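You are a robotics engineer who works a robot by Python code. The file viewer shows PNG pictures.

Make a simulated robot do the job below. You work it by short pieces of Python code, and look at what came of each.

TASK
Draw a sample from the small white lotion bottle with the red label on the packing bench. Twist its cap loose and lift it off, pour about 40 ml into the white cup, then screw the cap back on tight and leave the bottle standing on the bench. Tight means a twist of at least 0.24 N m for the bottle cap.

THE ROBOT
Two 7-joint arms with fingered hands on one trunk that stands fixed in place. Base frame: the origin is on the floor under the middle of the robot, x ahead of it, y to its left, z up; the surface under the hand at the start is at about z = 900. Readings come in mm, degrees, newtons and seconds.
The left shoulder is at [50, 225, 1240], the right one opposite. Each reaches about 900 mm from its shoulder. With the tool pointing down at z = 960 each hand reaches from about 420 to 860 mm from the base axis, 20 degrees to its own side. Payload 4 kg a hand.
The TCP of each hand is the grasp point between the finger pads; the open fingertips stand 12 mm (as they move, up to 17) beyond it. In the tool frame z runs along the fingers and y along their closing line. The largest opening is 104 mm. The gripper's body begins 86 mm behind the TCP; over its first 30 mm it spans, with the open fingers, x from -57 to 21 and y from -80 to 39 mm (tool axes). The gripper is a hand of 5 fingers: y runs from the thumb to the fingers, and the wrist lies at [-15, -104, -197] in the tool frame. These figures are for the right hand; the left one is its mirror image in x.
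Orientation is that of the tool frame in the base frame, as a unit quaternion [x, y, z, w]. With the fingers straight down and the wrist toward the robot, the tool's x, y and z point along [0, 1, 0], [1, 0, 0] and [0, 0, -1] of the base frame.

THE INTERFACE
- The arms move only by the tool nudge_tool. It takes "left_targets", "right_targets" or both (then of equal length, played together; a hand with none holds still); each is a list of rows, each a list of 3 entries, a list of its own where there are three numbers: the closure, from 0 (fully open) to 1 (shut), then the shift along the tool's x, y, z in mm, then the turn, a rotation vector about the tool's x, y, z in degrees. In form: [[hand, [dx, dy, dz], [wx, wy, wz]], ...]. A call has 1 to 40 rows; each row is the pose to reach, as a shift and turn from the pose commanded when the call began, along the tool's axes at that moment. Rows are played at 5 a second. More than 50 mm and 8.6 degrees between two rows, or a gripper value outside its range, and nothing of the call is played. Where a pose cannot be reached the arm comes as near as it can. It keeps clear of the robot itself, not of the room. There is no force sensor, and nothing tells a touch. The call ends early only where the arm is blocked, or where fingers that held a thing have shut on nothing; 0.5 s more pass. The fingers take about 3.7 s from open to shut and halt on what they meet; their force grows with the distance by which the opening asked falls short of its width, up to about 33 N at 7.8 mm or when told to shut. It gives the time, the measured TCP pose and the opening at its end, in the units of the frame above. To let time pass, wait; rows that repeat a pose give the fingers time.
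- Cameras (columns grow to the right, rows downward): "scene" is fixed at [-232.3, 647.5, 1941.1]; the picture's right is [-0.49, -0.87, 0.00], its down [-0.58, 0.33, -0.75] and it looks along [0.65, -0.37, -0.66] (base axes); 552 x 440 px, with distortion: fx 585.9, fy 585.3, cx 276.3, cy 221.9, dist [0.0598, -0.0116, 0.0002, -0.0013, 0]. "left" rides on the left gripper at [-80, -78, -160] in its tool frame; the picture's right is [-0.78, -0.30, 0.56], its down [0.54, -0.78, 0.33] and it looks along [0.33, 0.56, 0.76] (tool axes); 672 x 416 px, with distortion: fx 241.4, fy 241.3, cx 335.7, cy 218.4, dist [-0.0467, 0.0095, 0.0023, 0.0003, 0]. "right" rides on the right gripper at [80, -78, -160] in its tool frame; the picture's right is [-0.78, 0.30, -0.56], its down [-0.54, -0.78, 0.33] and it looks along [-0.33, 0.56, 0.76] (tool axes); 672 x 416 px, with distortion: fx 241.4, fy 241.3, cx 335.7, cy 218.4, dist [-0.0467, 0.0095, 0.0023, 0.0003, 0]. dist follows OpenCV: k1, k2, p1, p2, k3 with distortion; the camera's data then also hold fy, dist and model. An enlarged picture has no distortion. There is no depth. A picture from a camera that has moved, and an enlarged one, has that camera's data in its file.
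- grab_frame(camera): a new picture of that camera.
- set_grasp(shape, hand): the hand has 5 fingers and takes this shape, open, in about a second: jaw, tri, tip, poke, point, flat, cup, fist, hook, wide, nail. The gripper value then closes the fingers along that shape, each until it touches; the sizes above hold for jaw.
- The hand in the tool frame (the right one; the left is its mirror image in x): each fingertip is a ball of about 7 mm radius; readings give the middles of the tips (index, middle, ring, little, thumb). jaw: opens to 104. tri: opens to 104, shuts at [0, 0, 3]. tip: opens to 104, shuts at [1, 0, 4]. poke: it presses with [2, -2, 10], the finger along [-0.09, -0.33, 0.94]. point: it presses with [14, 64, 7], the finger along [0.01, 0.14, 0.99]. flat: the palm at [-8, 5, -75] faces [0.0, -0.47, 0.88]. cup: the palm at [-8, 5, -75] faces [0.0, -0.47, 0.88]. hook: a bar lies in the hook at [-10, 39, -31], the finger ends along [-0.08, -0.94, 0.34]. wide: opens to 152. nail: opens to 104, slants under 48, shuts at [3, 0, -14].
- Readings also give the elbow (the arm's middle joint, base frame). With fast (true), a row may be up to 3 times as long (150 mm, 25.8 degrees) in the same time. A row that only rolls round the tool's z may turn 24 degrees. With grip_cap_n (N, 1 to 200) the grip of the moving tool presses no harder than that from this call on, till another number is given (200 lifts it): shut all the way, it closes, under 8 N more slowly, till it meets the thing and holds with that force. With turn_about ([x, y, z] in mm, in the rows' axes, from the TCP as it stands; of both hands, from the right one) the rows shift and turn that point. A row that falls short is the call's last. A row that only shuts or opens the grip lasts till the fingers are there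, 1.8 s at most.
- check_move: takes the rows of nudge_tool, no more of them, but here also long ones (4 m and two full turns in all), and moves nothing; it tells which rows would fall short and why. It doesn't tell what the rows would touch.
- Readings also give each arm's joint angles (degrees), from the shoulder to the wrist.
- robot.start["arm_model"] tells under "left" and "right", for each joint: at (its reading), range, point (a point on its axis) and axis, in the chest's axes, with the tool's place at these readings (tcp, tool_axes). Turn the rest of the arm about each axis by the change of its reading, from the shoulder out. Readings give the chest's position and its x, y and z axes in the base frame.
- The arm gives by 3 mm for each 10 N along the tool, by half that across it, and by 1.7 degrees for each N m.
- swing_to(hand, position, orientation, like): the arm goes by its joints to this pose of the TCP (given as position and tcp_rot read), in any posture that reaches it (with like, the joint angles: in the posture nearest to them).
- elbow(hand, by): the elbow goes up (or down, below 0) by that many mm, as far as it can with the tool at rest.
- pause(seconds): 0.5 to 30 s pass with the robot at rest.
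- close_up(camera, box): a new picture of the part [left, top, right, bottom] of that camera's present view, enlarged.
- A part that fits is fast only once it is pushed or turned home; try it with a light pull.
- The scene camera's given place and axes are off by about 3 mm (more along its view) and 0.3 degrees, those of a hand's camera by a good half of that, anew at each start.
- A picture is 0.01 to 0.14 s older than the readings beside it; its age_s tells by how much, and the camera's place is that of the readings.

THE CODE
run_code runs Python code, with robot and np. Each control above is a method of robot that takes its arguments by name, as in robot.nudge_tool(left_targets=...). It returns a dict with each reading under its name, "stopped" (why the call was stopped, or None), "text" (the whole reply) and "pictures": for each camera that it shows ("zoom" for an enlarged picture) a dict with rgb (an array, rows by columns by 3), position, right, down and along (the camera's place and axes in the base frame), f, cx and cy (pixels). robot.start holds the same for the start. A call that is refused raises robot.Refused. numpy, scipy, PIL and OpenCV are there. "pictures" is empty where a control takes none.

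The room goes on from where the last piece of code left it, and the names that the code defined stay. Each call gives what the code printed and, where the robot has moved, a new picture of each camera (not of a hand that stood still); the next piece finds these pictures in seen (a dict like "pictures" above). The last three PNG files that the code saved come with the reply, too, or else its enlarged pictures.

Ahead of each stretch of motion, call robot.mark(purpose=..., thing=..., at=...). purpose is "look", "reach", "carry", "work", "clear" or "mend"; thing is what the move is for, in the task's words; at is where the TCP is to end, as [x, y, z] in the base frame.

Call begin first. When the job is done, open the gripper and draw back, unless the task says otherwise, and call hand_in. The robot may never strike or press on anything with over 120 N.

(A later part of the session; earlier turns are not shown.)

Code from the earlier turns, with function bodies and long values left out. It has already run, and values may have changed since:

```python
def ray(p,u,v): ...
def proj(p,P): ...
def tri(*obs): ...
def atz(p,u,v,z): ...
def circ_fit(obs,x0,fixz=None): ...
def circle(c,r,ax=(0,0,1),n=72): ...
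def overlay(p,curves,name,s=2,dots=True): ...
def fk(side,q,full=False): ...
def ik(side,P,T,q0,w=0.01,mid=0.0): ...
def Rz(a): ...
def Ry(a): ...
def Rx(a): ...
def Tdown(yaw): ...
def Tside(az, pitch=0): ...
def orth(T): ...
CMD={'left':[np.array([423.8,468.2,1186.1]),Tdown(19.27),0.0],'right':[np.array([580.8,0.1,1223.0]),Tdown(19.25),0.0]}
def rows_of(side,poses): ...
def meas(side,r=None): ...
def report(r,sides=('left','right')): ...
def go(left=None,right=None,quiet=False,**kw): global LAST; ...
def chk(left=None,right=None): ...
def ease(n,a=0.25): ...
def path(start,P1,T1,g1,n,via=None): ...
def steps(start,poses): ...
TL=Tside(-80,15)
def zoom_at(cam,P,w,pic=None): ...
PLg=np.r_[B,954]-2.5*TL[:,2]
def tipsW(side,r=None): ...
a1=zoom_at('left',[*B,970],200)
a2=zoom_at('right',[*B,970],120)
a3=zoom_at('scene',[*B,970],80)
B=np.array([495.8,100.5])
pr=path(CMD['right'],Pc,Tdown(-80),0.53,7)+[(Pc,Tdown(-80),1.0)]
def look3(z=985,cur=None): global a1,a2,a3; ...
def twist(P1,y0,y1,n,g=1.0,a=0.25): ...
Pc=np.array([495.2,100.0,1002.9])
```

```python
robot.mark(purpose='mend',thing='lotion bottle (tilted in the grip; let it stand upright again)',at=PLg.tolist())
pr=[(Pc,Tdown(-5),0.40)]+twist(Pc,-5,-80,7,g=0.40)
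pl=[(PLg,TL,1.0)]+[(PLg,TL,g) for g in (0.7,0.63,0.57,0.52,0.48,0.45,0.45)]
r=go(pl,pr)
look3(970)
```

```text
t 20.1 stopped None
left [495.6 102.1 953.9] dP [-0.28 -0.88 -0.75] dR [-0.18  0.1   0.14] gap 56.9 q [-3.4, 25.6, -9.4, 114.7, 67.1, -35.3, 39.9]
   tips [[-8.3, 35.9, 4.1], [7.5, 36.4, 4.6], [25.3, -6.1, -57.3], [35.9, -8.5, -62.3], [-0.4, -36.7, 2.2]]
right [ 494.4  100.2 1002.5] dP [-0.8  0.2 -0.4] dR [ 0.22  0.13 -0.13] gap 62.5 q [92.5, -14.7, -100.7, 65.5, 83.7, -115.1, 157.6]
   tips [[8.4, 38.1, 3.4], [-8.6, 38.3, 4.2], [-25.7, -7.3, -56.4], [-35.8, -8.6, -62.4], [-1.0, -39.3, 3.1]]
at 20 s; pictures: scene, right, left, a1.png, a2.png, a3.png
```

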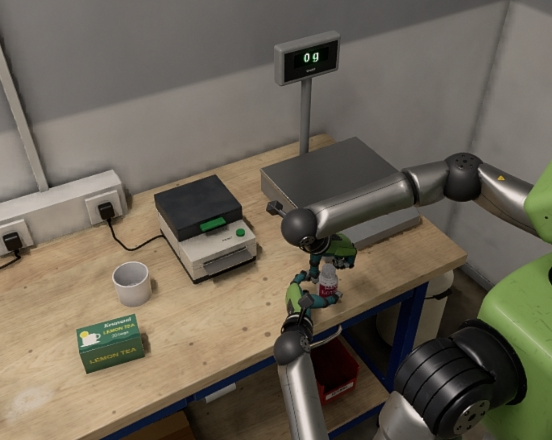

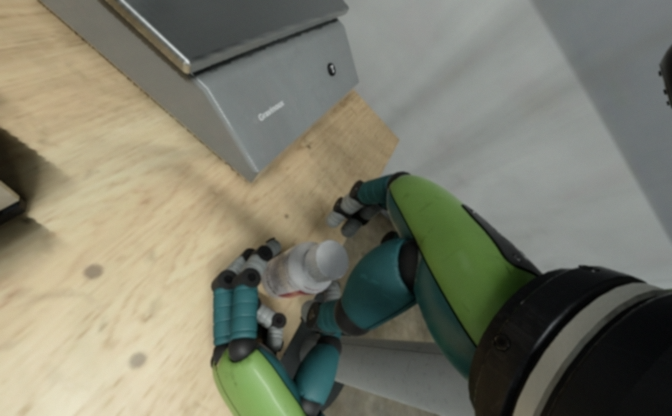

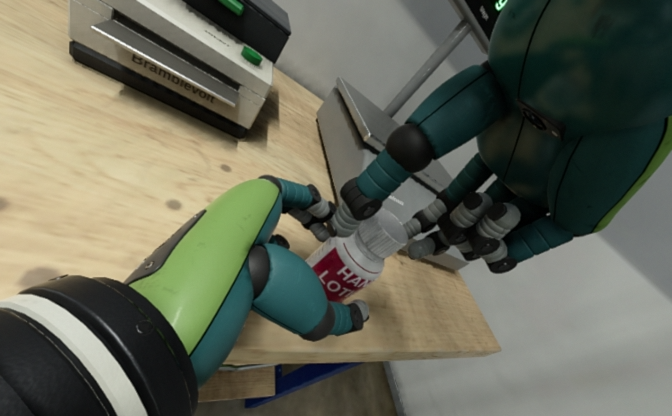

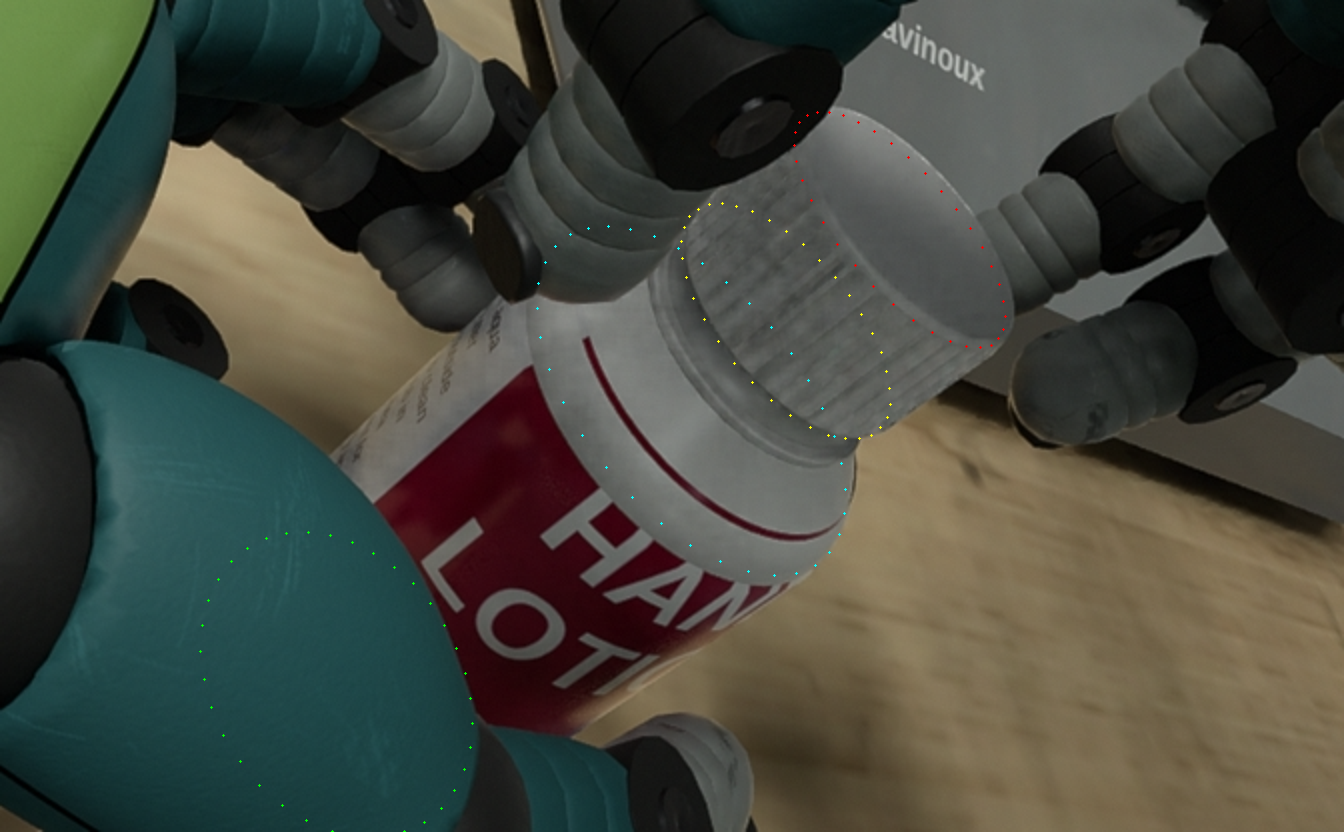

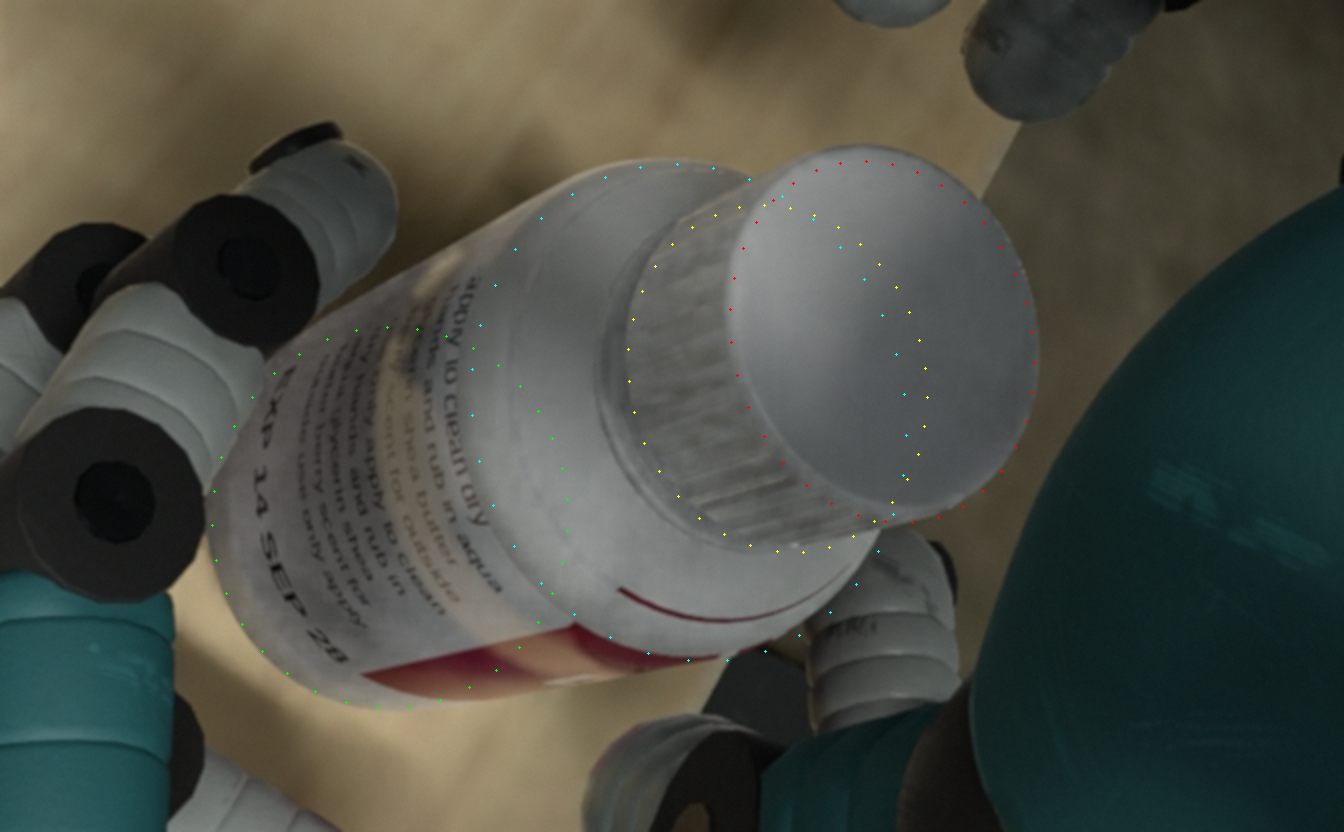

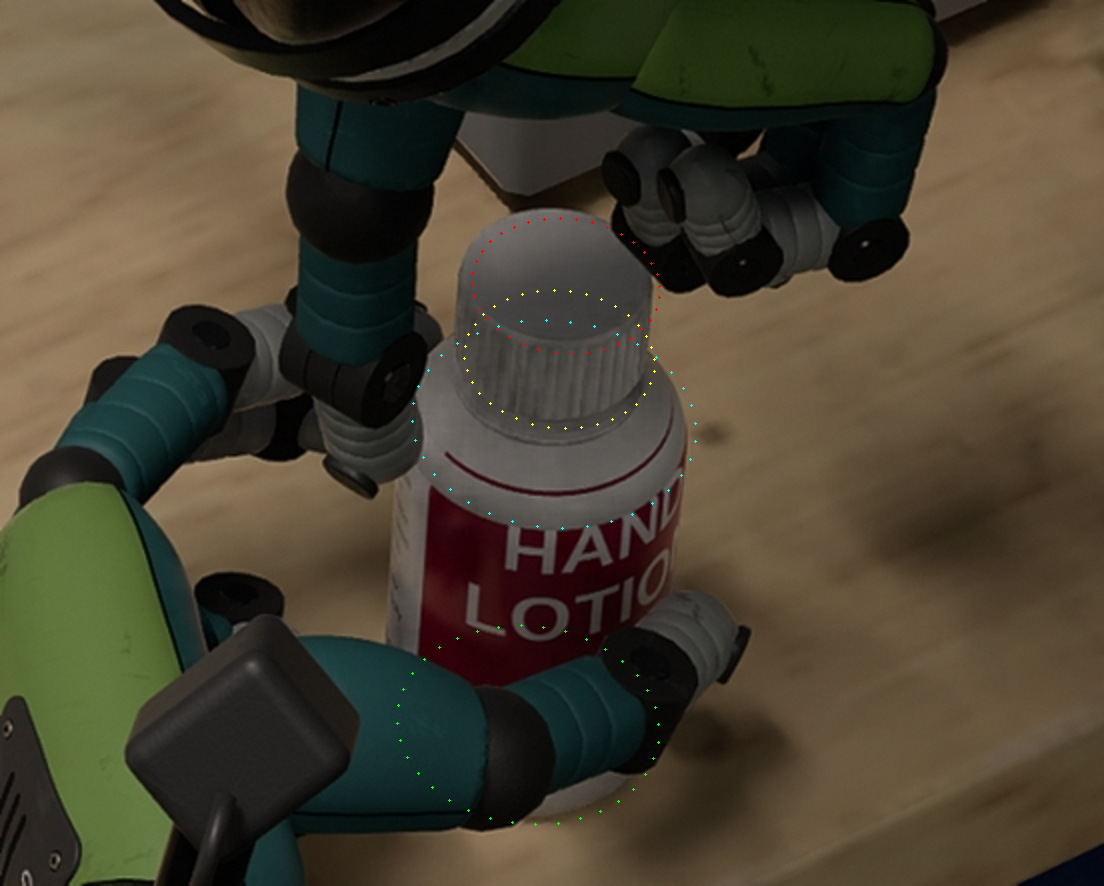

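```python
robot.mark(purpose='reach',thing='lotion bottle and its cap',at=[495.6,100.0,1003.5])
r=go([(PLg,TL,1.0)])
Pc=np.array([495.7,100.0,1003.5])
r=go(right=[(Pc,Tdown(-80),0.5),(Pc,Tdown(-80),1.0)],grip_cap_n=10)
print(tipsW('right'))
look3(975)
```

```text
t 21.6 stopped None
left [495.6 102.2 954.1] dP [-0.28 -0.78 -0.55] dR [-0.13  0.05  0.07] gap 33.2 q [-3.4, 25.6, -9.4, 114.7, 67.2, -35.3, 39.9]
   tips [[-7.9, 25.1, 4.1], [8.9, 24.9, 3.6], [25.3, -7.4, -61.0], [35.8, -8.0, -67.1], [-0.5, -27.0, 2.6]]
right [ 496.3  100.1 1001.2] dP [ 1.1  0.1 -1.7] dR [ 0.11  0.01 -0.02] gap 62.5 q [92.5, -14.7, -100.7, 65.5, 83.5, -115.2, 157.5]
   tips [[8.4, 38.1, 3.4], [-8.6, 38.3, 4.2], [-25.7, -7.3, -56.4], [-35.8, -8.6, -62.4], [-1.0, -39.3, 3.1]]
t 24.1 stopped None
left [495.5 102.4 954.1] dP [-0.38 -0.58 -0.55] dR [-0.13  0.05  0.07] gap 33.0 q [-3.4, 25.6, -9.4, 114.7, 67.3, -35.3, 39.8]
   tips [[-8.1, 26.7, 4.4], [8.9, 24.9, 3.6], [25.4, -5.0, -65.0], [37.6, -5.2, -70.4], [-0.5, -27.0, 2.6]]
right [ 496.3   99.9 1001.6] dP [ 0.6 -0.1 -1.9] dR [ 0.11  0.01 -0.02] gap 25.1 q [92.5, -14.7, -100.7, 65.5, 83.5, -115.2, 157.5]
   tips [[9.3, 17.7, 4.3], [-9.7, 17.9, 4.2], [-25.2, -6.3, -60.8], [-36.1, -8.6, -65.4], [0.9, -21.1, 2.5]]
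[[ 508.53   84.09  997.27]
 [ 489.85   80.6   997.36]
 [ 470.4   101.61 1062.41]
 [ 459.27  101.98 1067.01]
 [ 493.53  120.84  999.14]]
at 24 s; pictures: scene, right, left, a1.png, a2.png, a3.png
```

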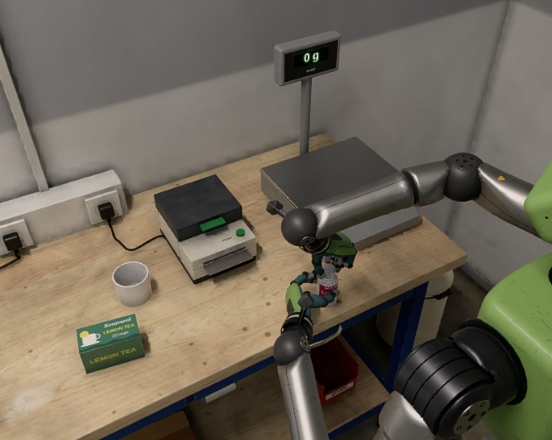

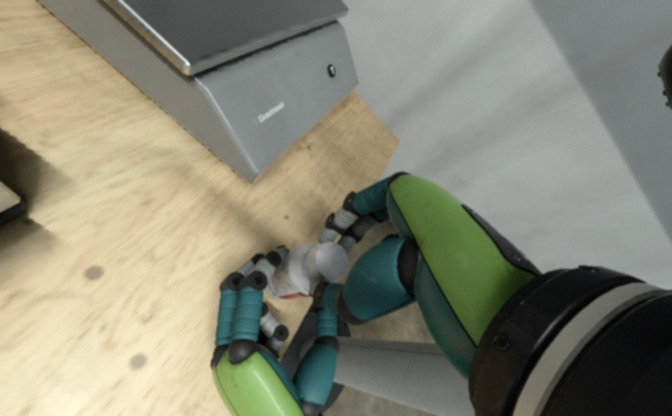

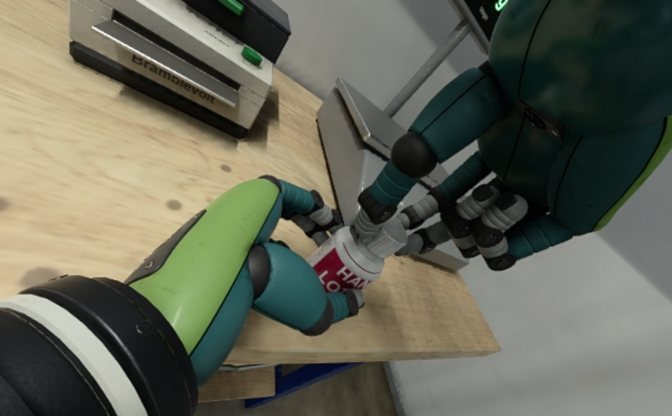

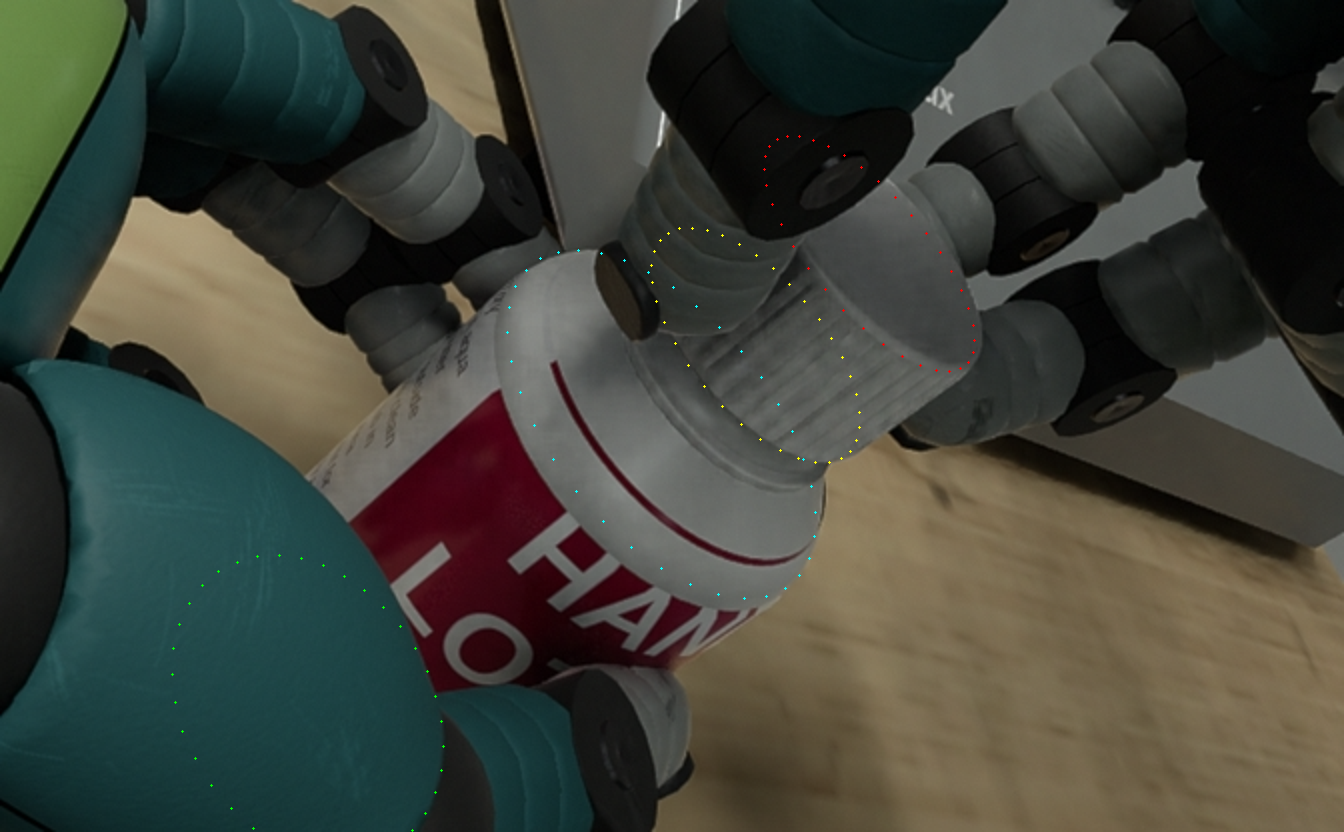

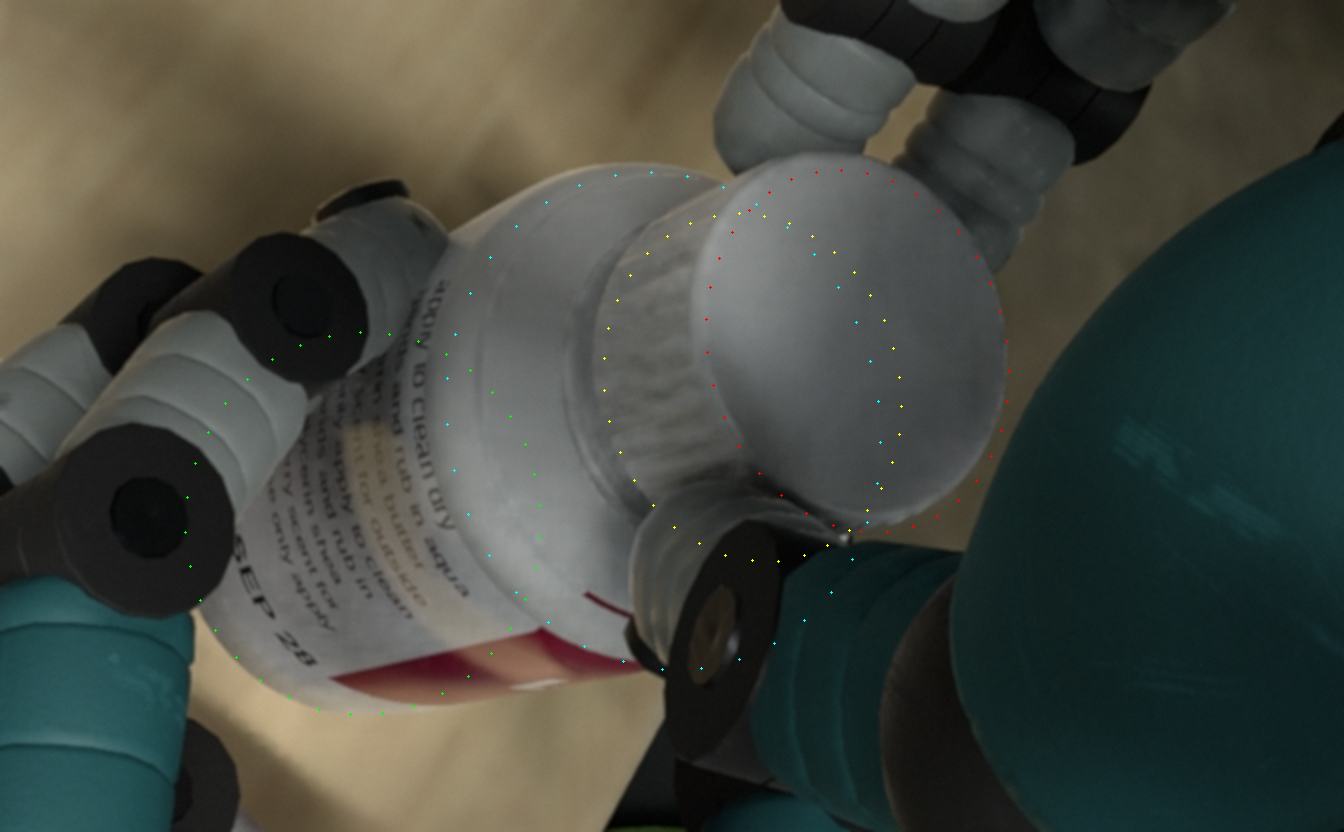

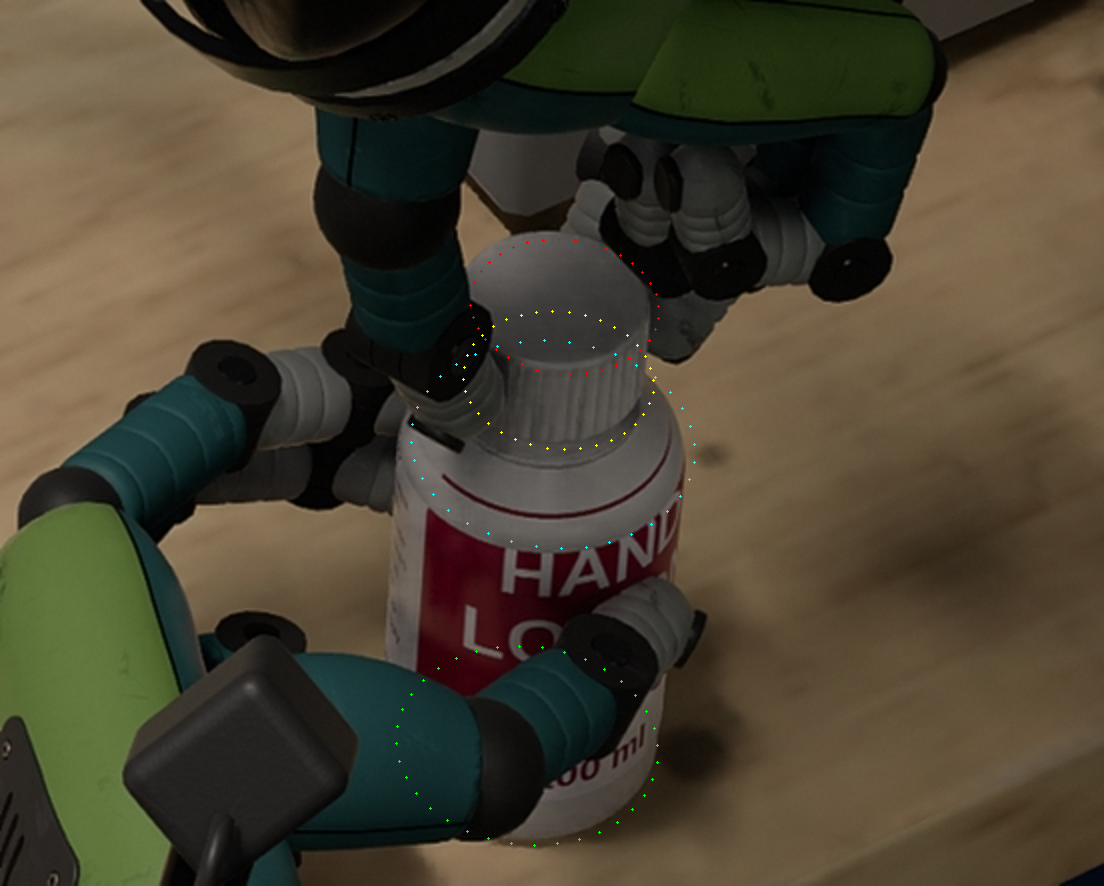

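```python
robot.mark(purpose='work',thing='bottle cap (unscrew)',at=[495.8,100.3,1006])
Pc=np.array([495.8,100.3,1006.0])
pr=twist(Pc,-80,100,18,a=0.2)
chk(right=pr)
r=go(right=pr)
print(r['right_elbow'])
look3(985)
chk(right=[(Pc,Tdown(y),1.0) for y in np.arange(105,200,5)])
```

```text
every row is in reach
right fingertips at the last pose, as now bent (base frame): [[484.0, 116.0, 1002.0], [502.0, 120.0, 1002.0], [522.0, 98.0, 1066.0], [533.0, 99.0, 1072.0], [499.0, 80.0, 1003.0]]
t 28.0 stopped None
left [495.6 102.4 954.1] dP [-0.28 -0.58 -0.55] dR [-0.13  0.05  0.07] gap 32.7 q [-3.5, 25.6, -9.3, 114.8, 67.1, -35.3, 40.0]
   tips [[-8.1, 26.7, 4.4], [8.9, 24.9, 3.6], [24.4, -4.2, -66.0], [37.6, -5.2, -70.4], [-0.5, -27.0, 2.6]]
right [ 495.3   99.8 1004.8] dP [-0.5 -0.5 -1.2] dR [-0.02  0.23  0.1 ] gap 23.8 q [85.5, 15.7, -90.0, 84.4, 107.7, -57.5, -37.9]
   tips [[7.6, 18.6, 4.2], [-8.8, 17.0, 3.5], [-25.4, -4.0, -65.2], [-37.2, -6.2, -69.2], [0.9, -21.1, 2.5]]
[389.6, -299.5, 1210.8]
every row is in reach
right fingertips at the last pose, as now bent (base frame): [[481.0, 88.0, 1002.0], [477.0, 105.0, 1002.0], [493.0, 125.0, 1071.0], [492.0, 138.0, 1076.0], [516.0, 106.0, 1003.0]]
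at 28 s; pictures: scene, right, a1.png, a2.png, a3.png
```

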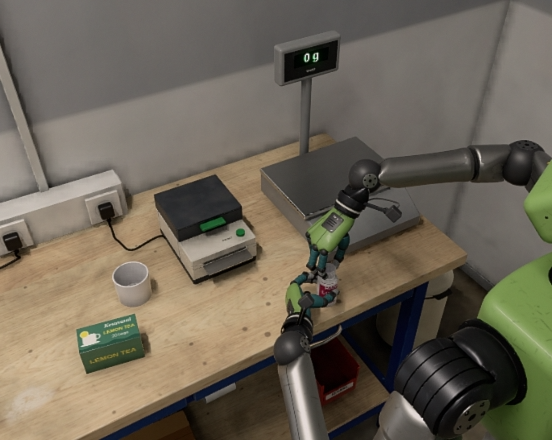

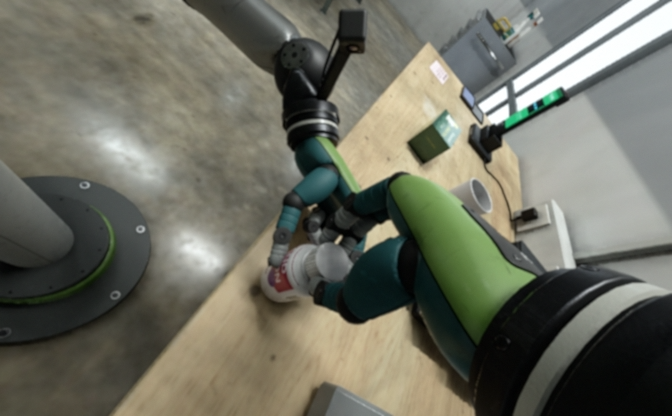

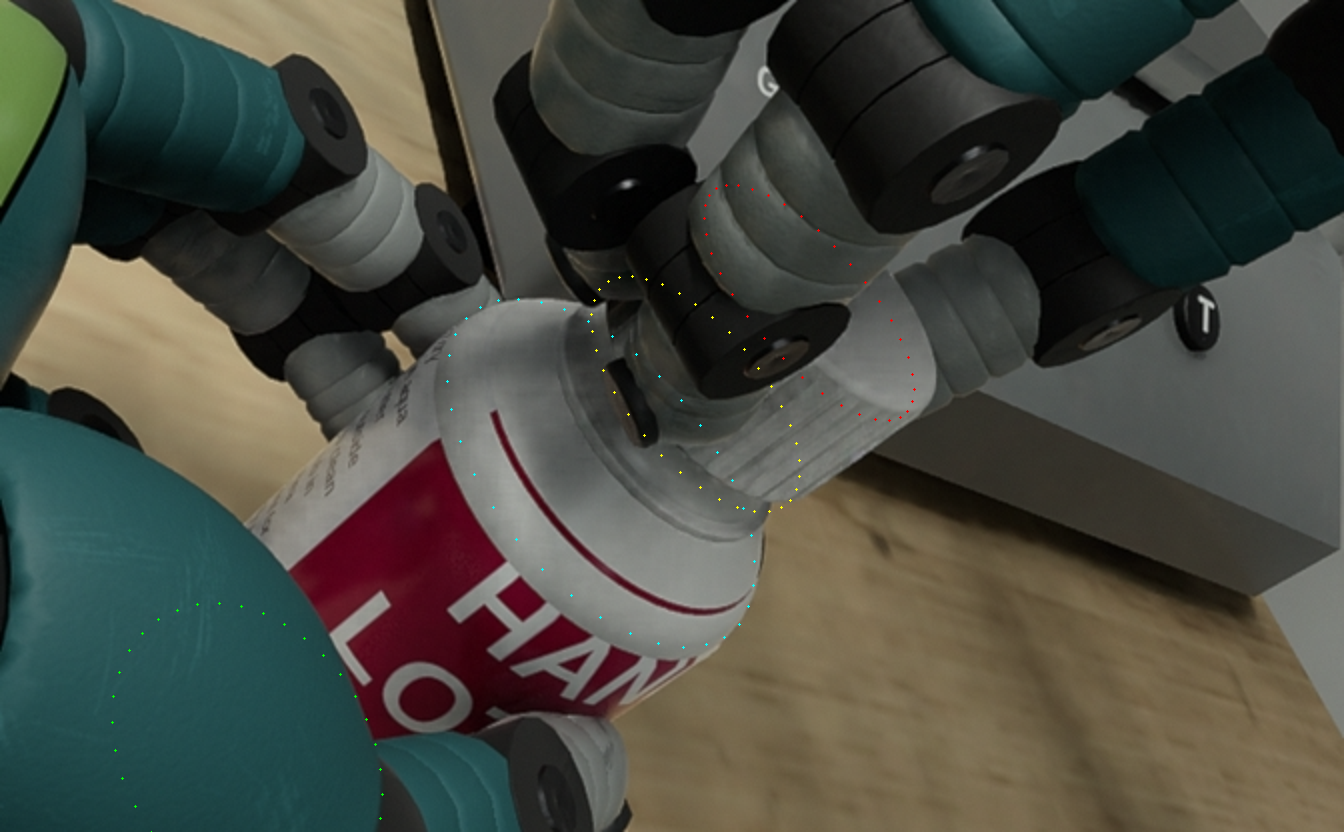

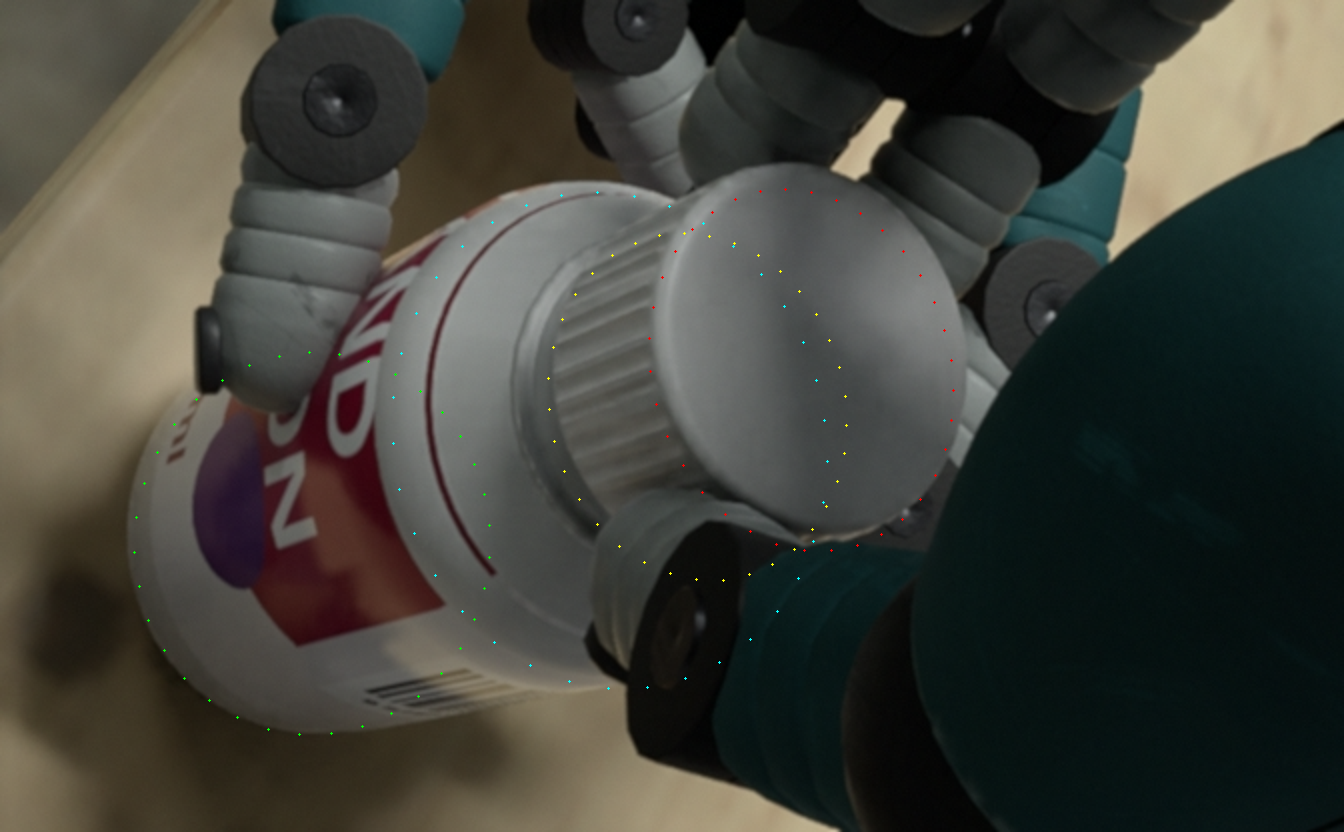

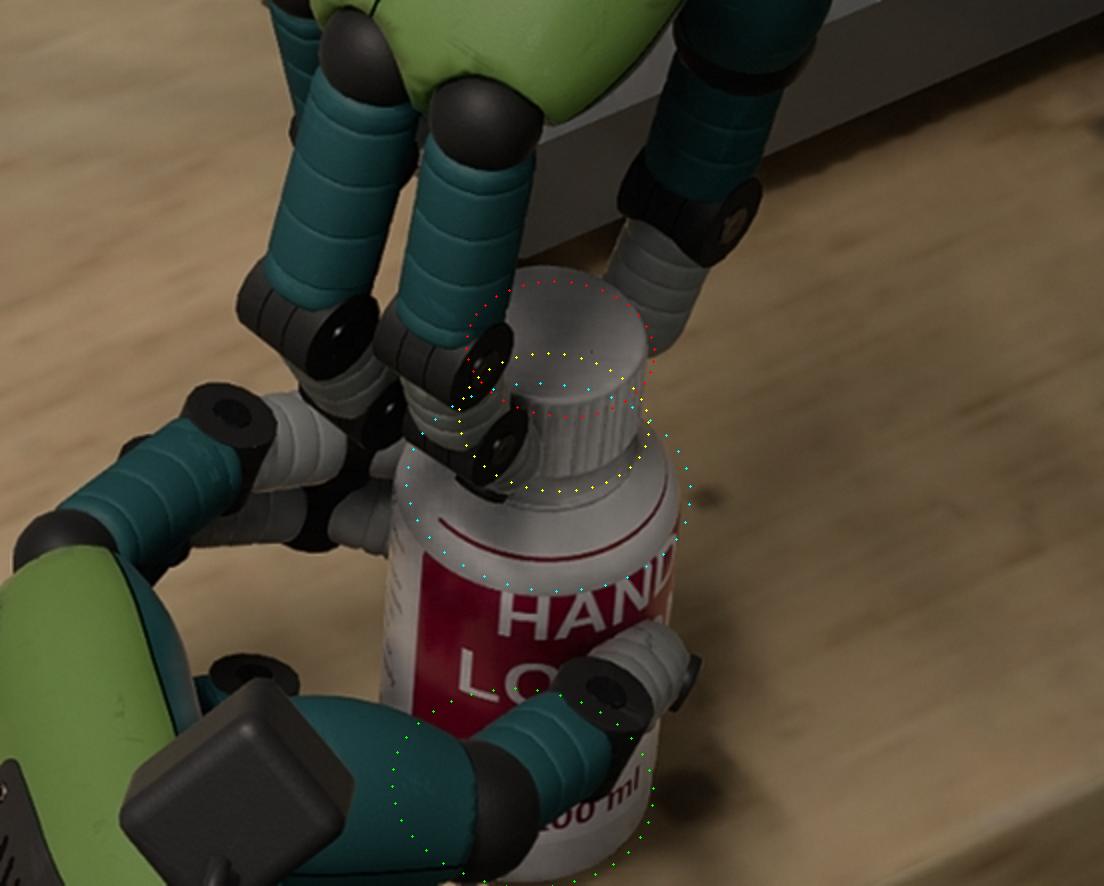

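```python
ref100=(a1,a2,a3);r100=r
pr=twist([495.8,100.3,1010.0],100,140,6)
r=go(right=pr)
look3(985)
```

```text
t 29.7 stopped None
left [495.5 102.2 954.3] dP [-0.38 -0.78 -0.35] dR [-0.18  0.1   0.14] gap 32.5 q [-3.4, 25.6, -9.3, 114.8, 67.1, -35.4, 40.0]
   tips [[-8.1, 26.7, 4.4], [8.9, 26.6, 4.2], [24.4, -4.2, -66.0], [37.6, -5.2, -70.4], [0.6, -27.2, 3.3]]
right [ 494.8  100.1 1010.4] dP [-1.  -0.2  0.4] dR [ 0.15 -0.06  0.16] gap 23.8 q [83.5, 3.9, -84.6, 63.4, 118.5, -85.7, -82.0]
   tips [[7.6, 18.6, 4.2], [-8.8, 17.0, 3.5], [-25.4, -4.0, -65.2], [-37.2, -6.2, -69.2], [0.9, -21.1, 2.5]]
at 30 s; pictures: scene, right, a1.png, a2.png, a3.png
```

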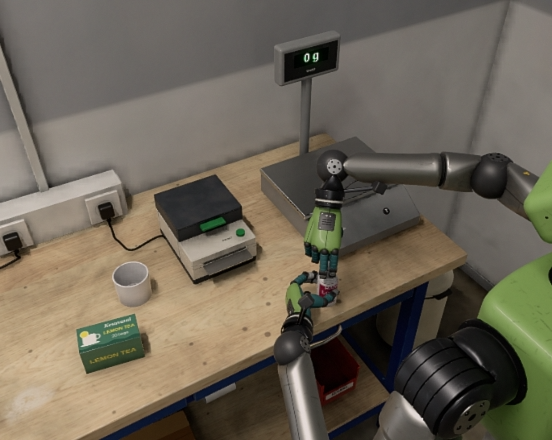

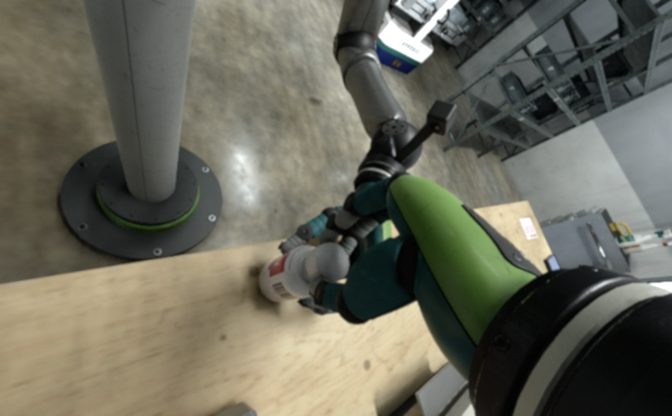

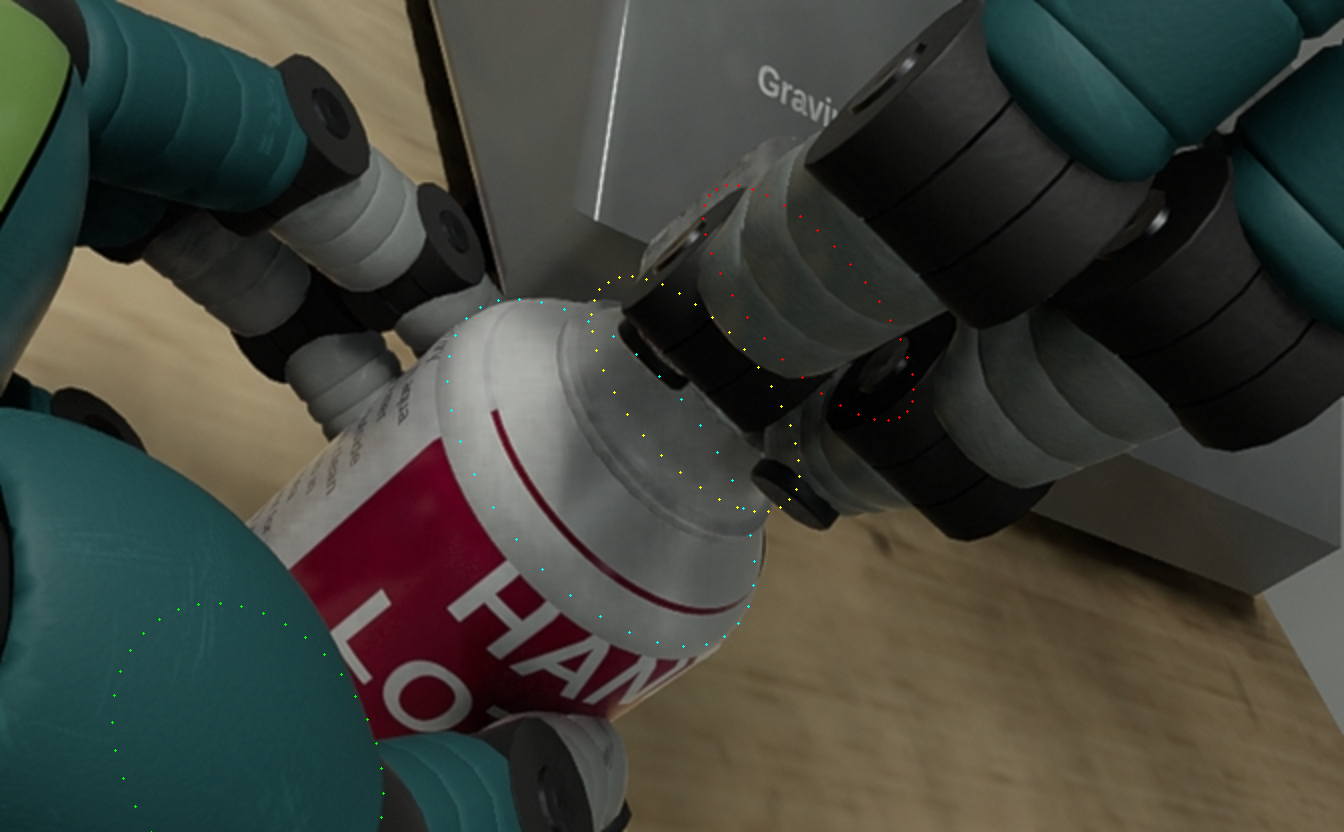

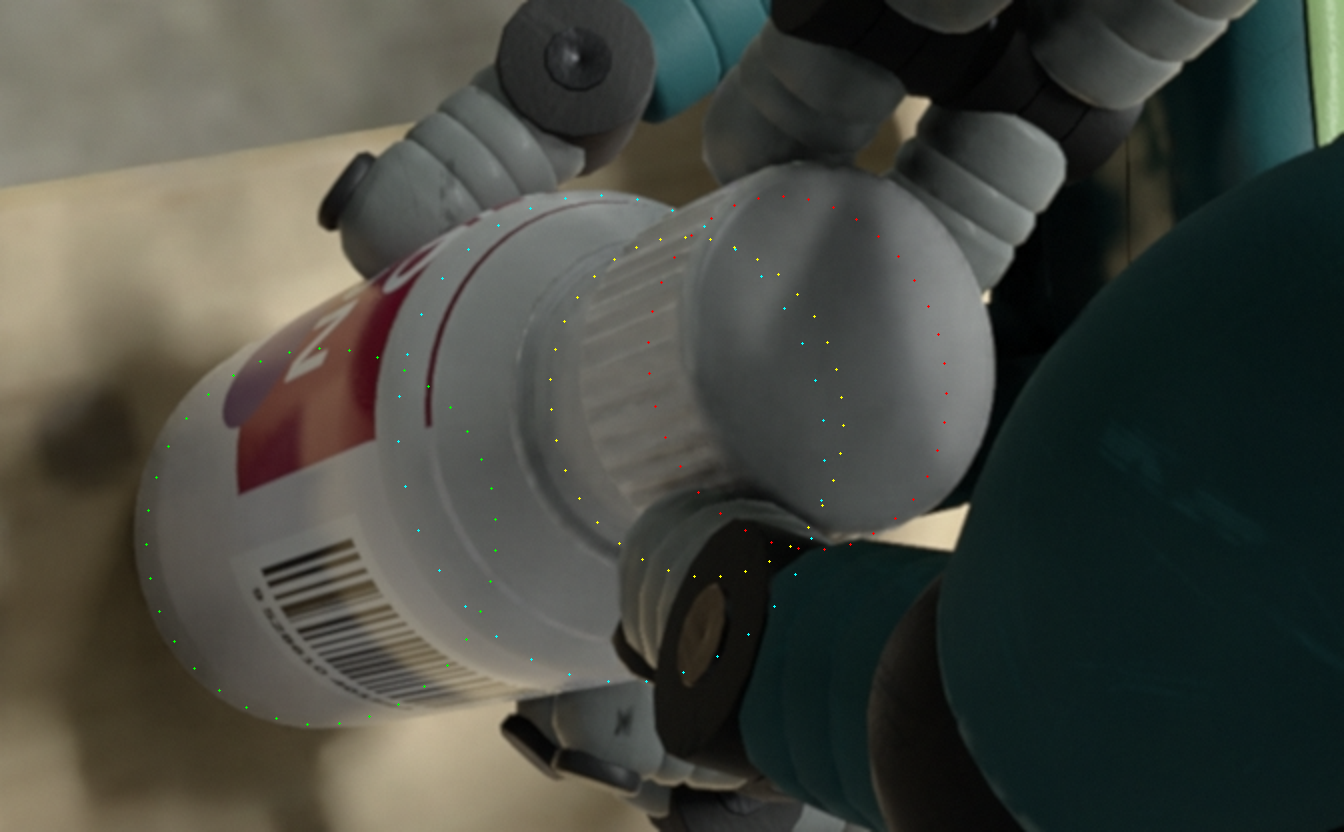

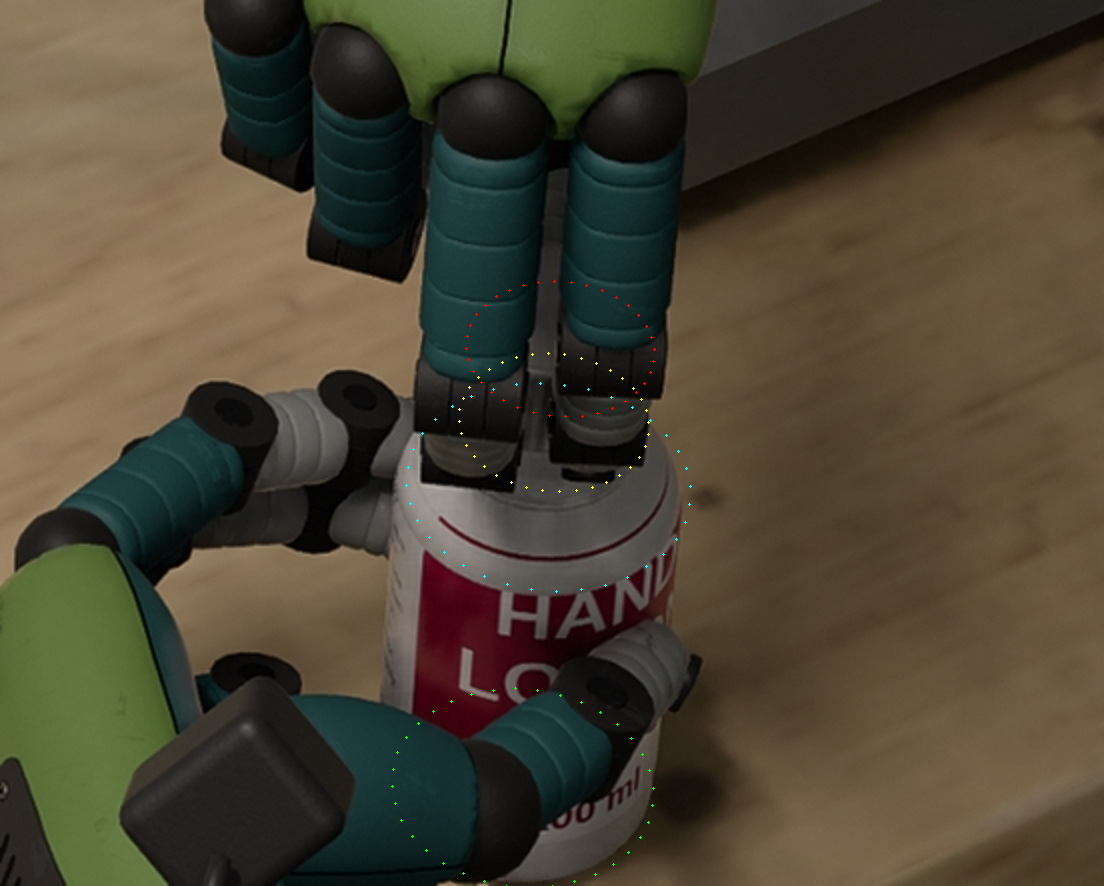

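```python
ref140=(a1,a2,a3);r140=r
Ppark=np.array([495.8,60,1060.])
robot.mark(purpose='carry',thing='bottle cap (lift off)',at=Ppark.tolist())
T=Tdown(140)
pr=[(np.array(p,float),T,1.0) for p in [(495.8,100.3,1014),(495.8,100.3,1022),(495.8,100.3,1033),(495.8,96,1045),(495.8,84,1054),(495.8,70,1059),(495.8,62,1060),Ppark]]
r=go(right=pr)
look3(985,[circle([*B,z],r,n=36) for z,r in [(901,22),(975,23),(1005,13.5),(1005,11)]])
```

```text
t 31.6 stopped None
left [495.5 102.2 954.3] dP [-0.38 -0.78 -0.35] dR [-0.18  0.1   0.14] gap 32.5 q [-3.4, 25.6, -9.3, 114.8, 67.1, -35.4, 40.0]
   tips [[-8.1, 26.7, 4.4], [8.9, 26.6, 4.2], [24.4, -4.2, -66.0], [37.6, -5.2, -70.4], [0.6, -27.2, 3.3]]
right [ 498.3   60.5 1060.3] dP [2.5 0.5 0.3] dR [ 0.26 -0.01  0.05] gap 23.5 q [87.2, 10.0, -82.2, 68.9, 121.4, -89.5, -79.8]
   tips [[7.6, 18.6, 4.2], [-8.9, 18.2, 4.4], [-25.4, -4.0, -65.2], [-37.2, -6.2, -69.2], [-1.1, -21.0, 3.1]]
at 32 s; pictures: scene, right, a1.png, a2.png, a3.png
```

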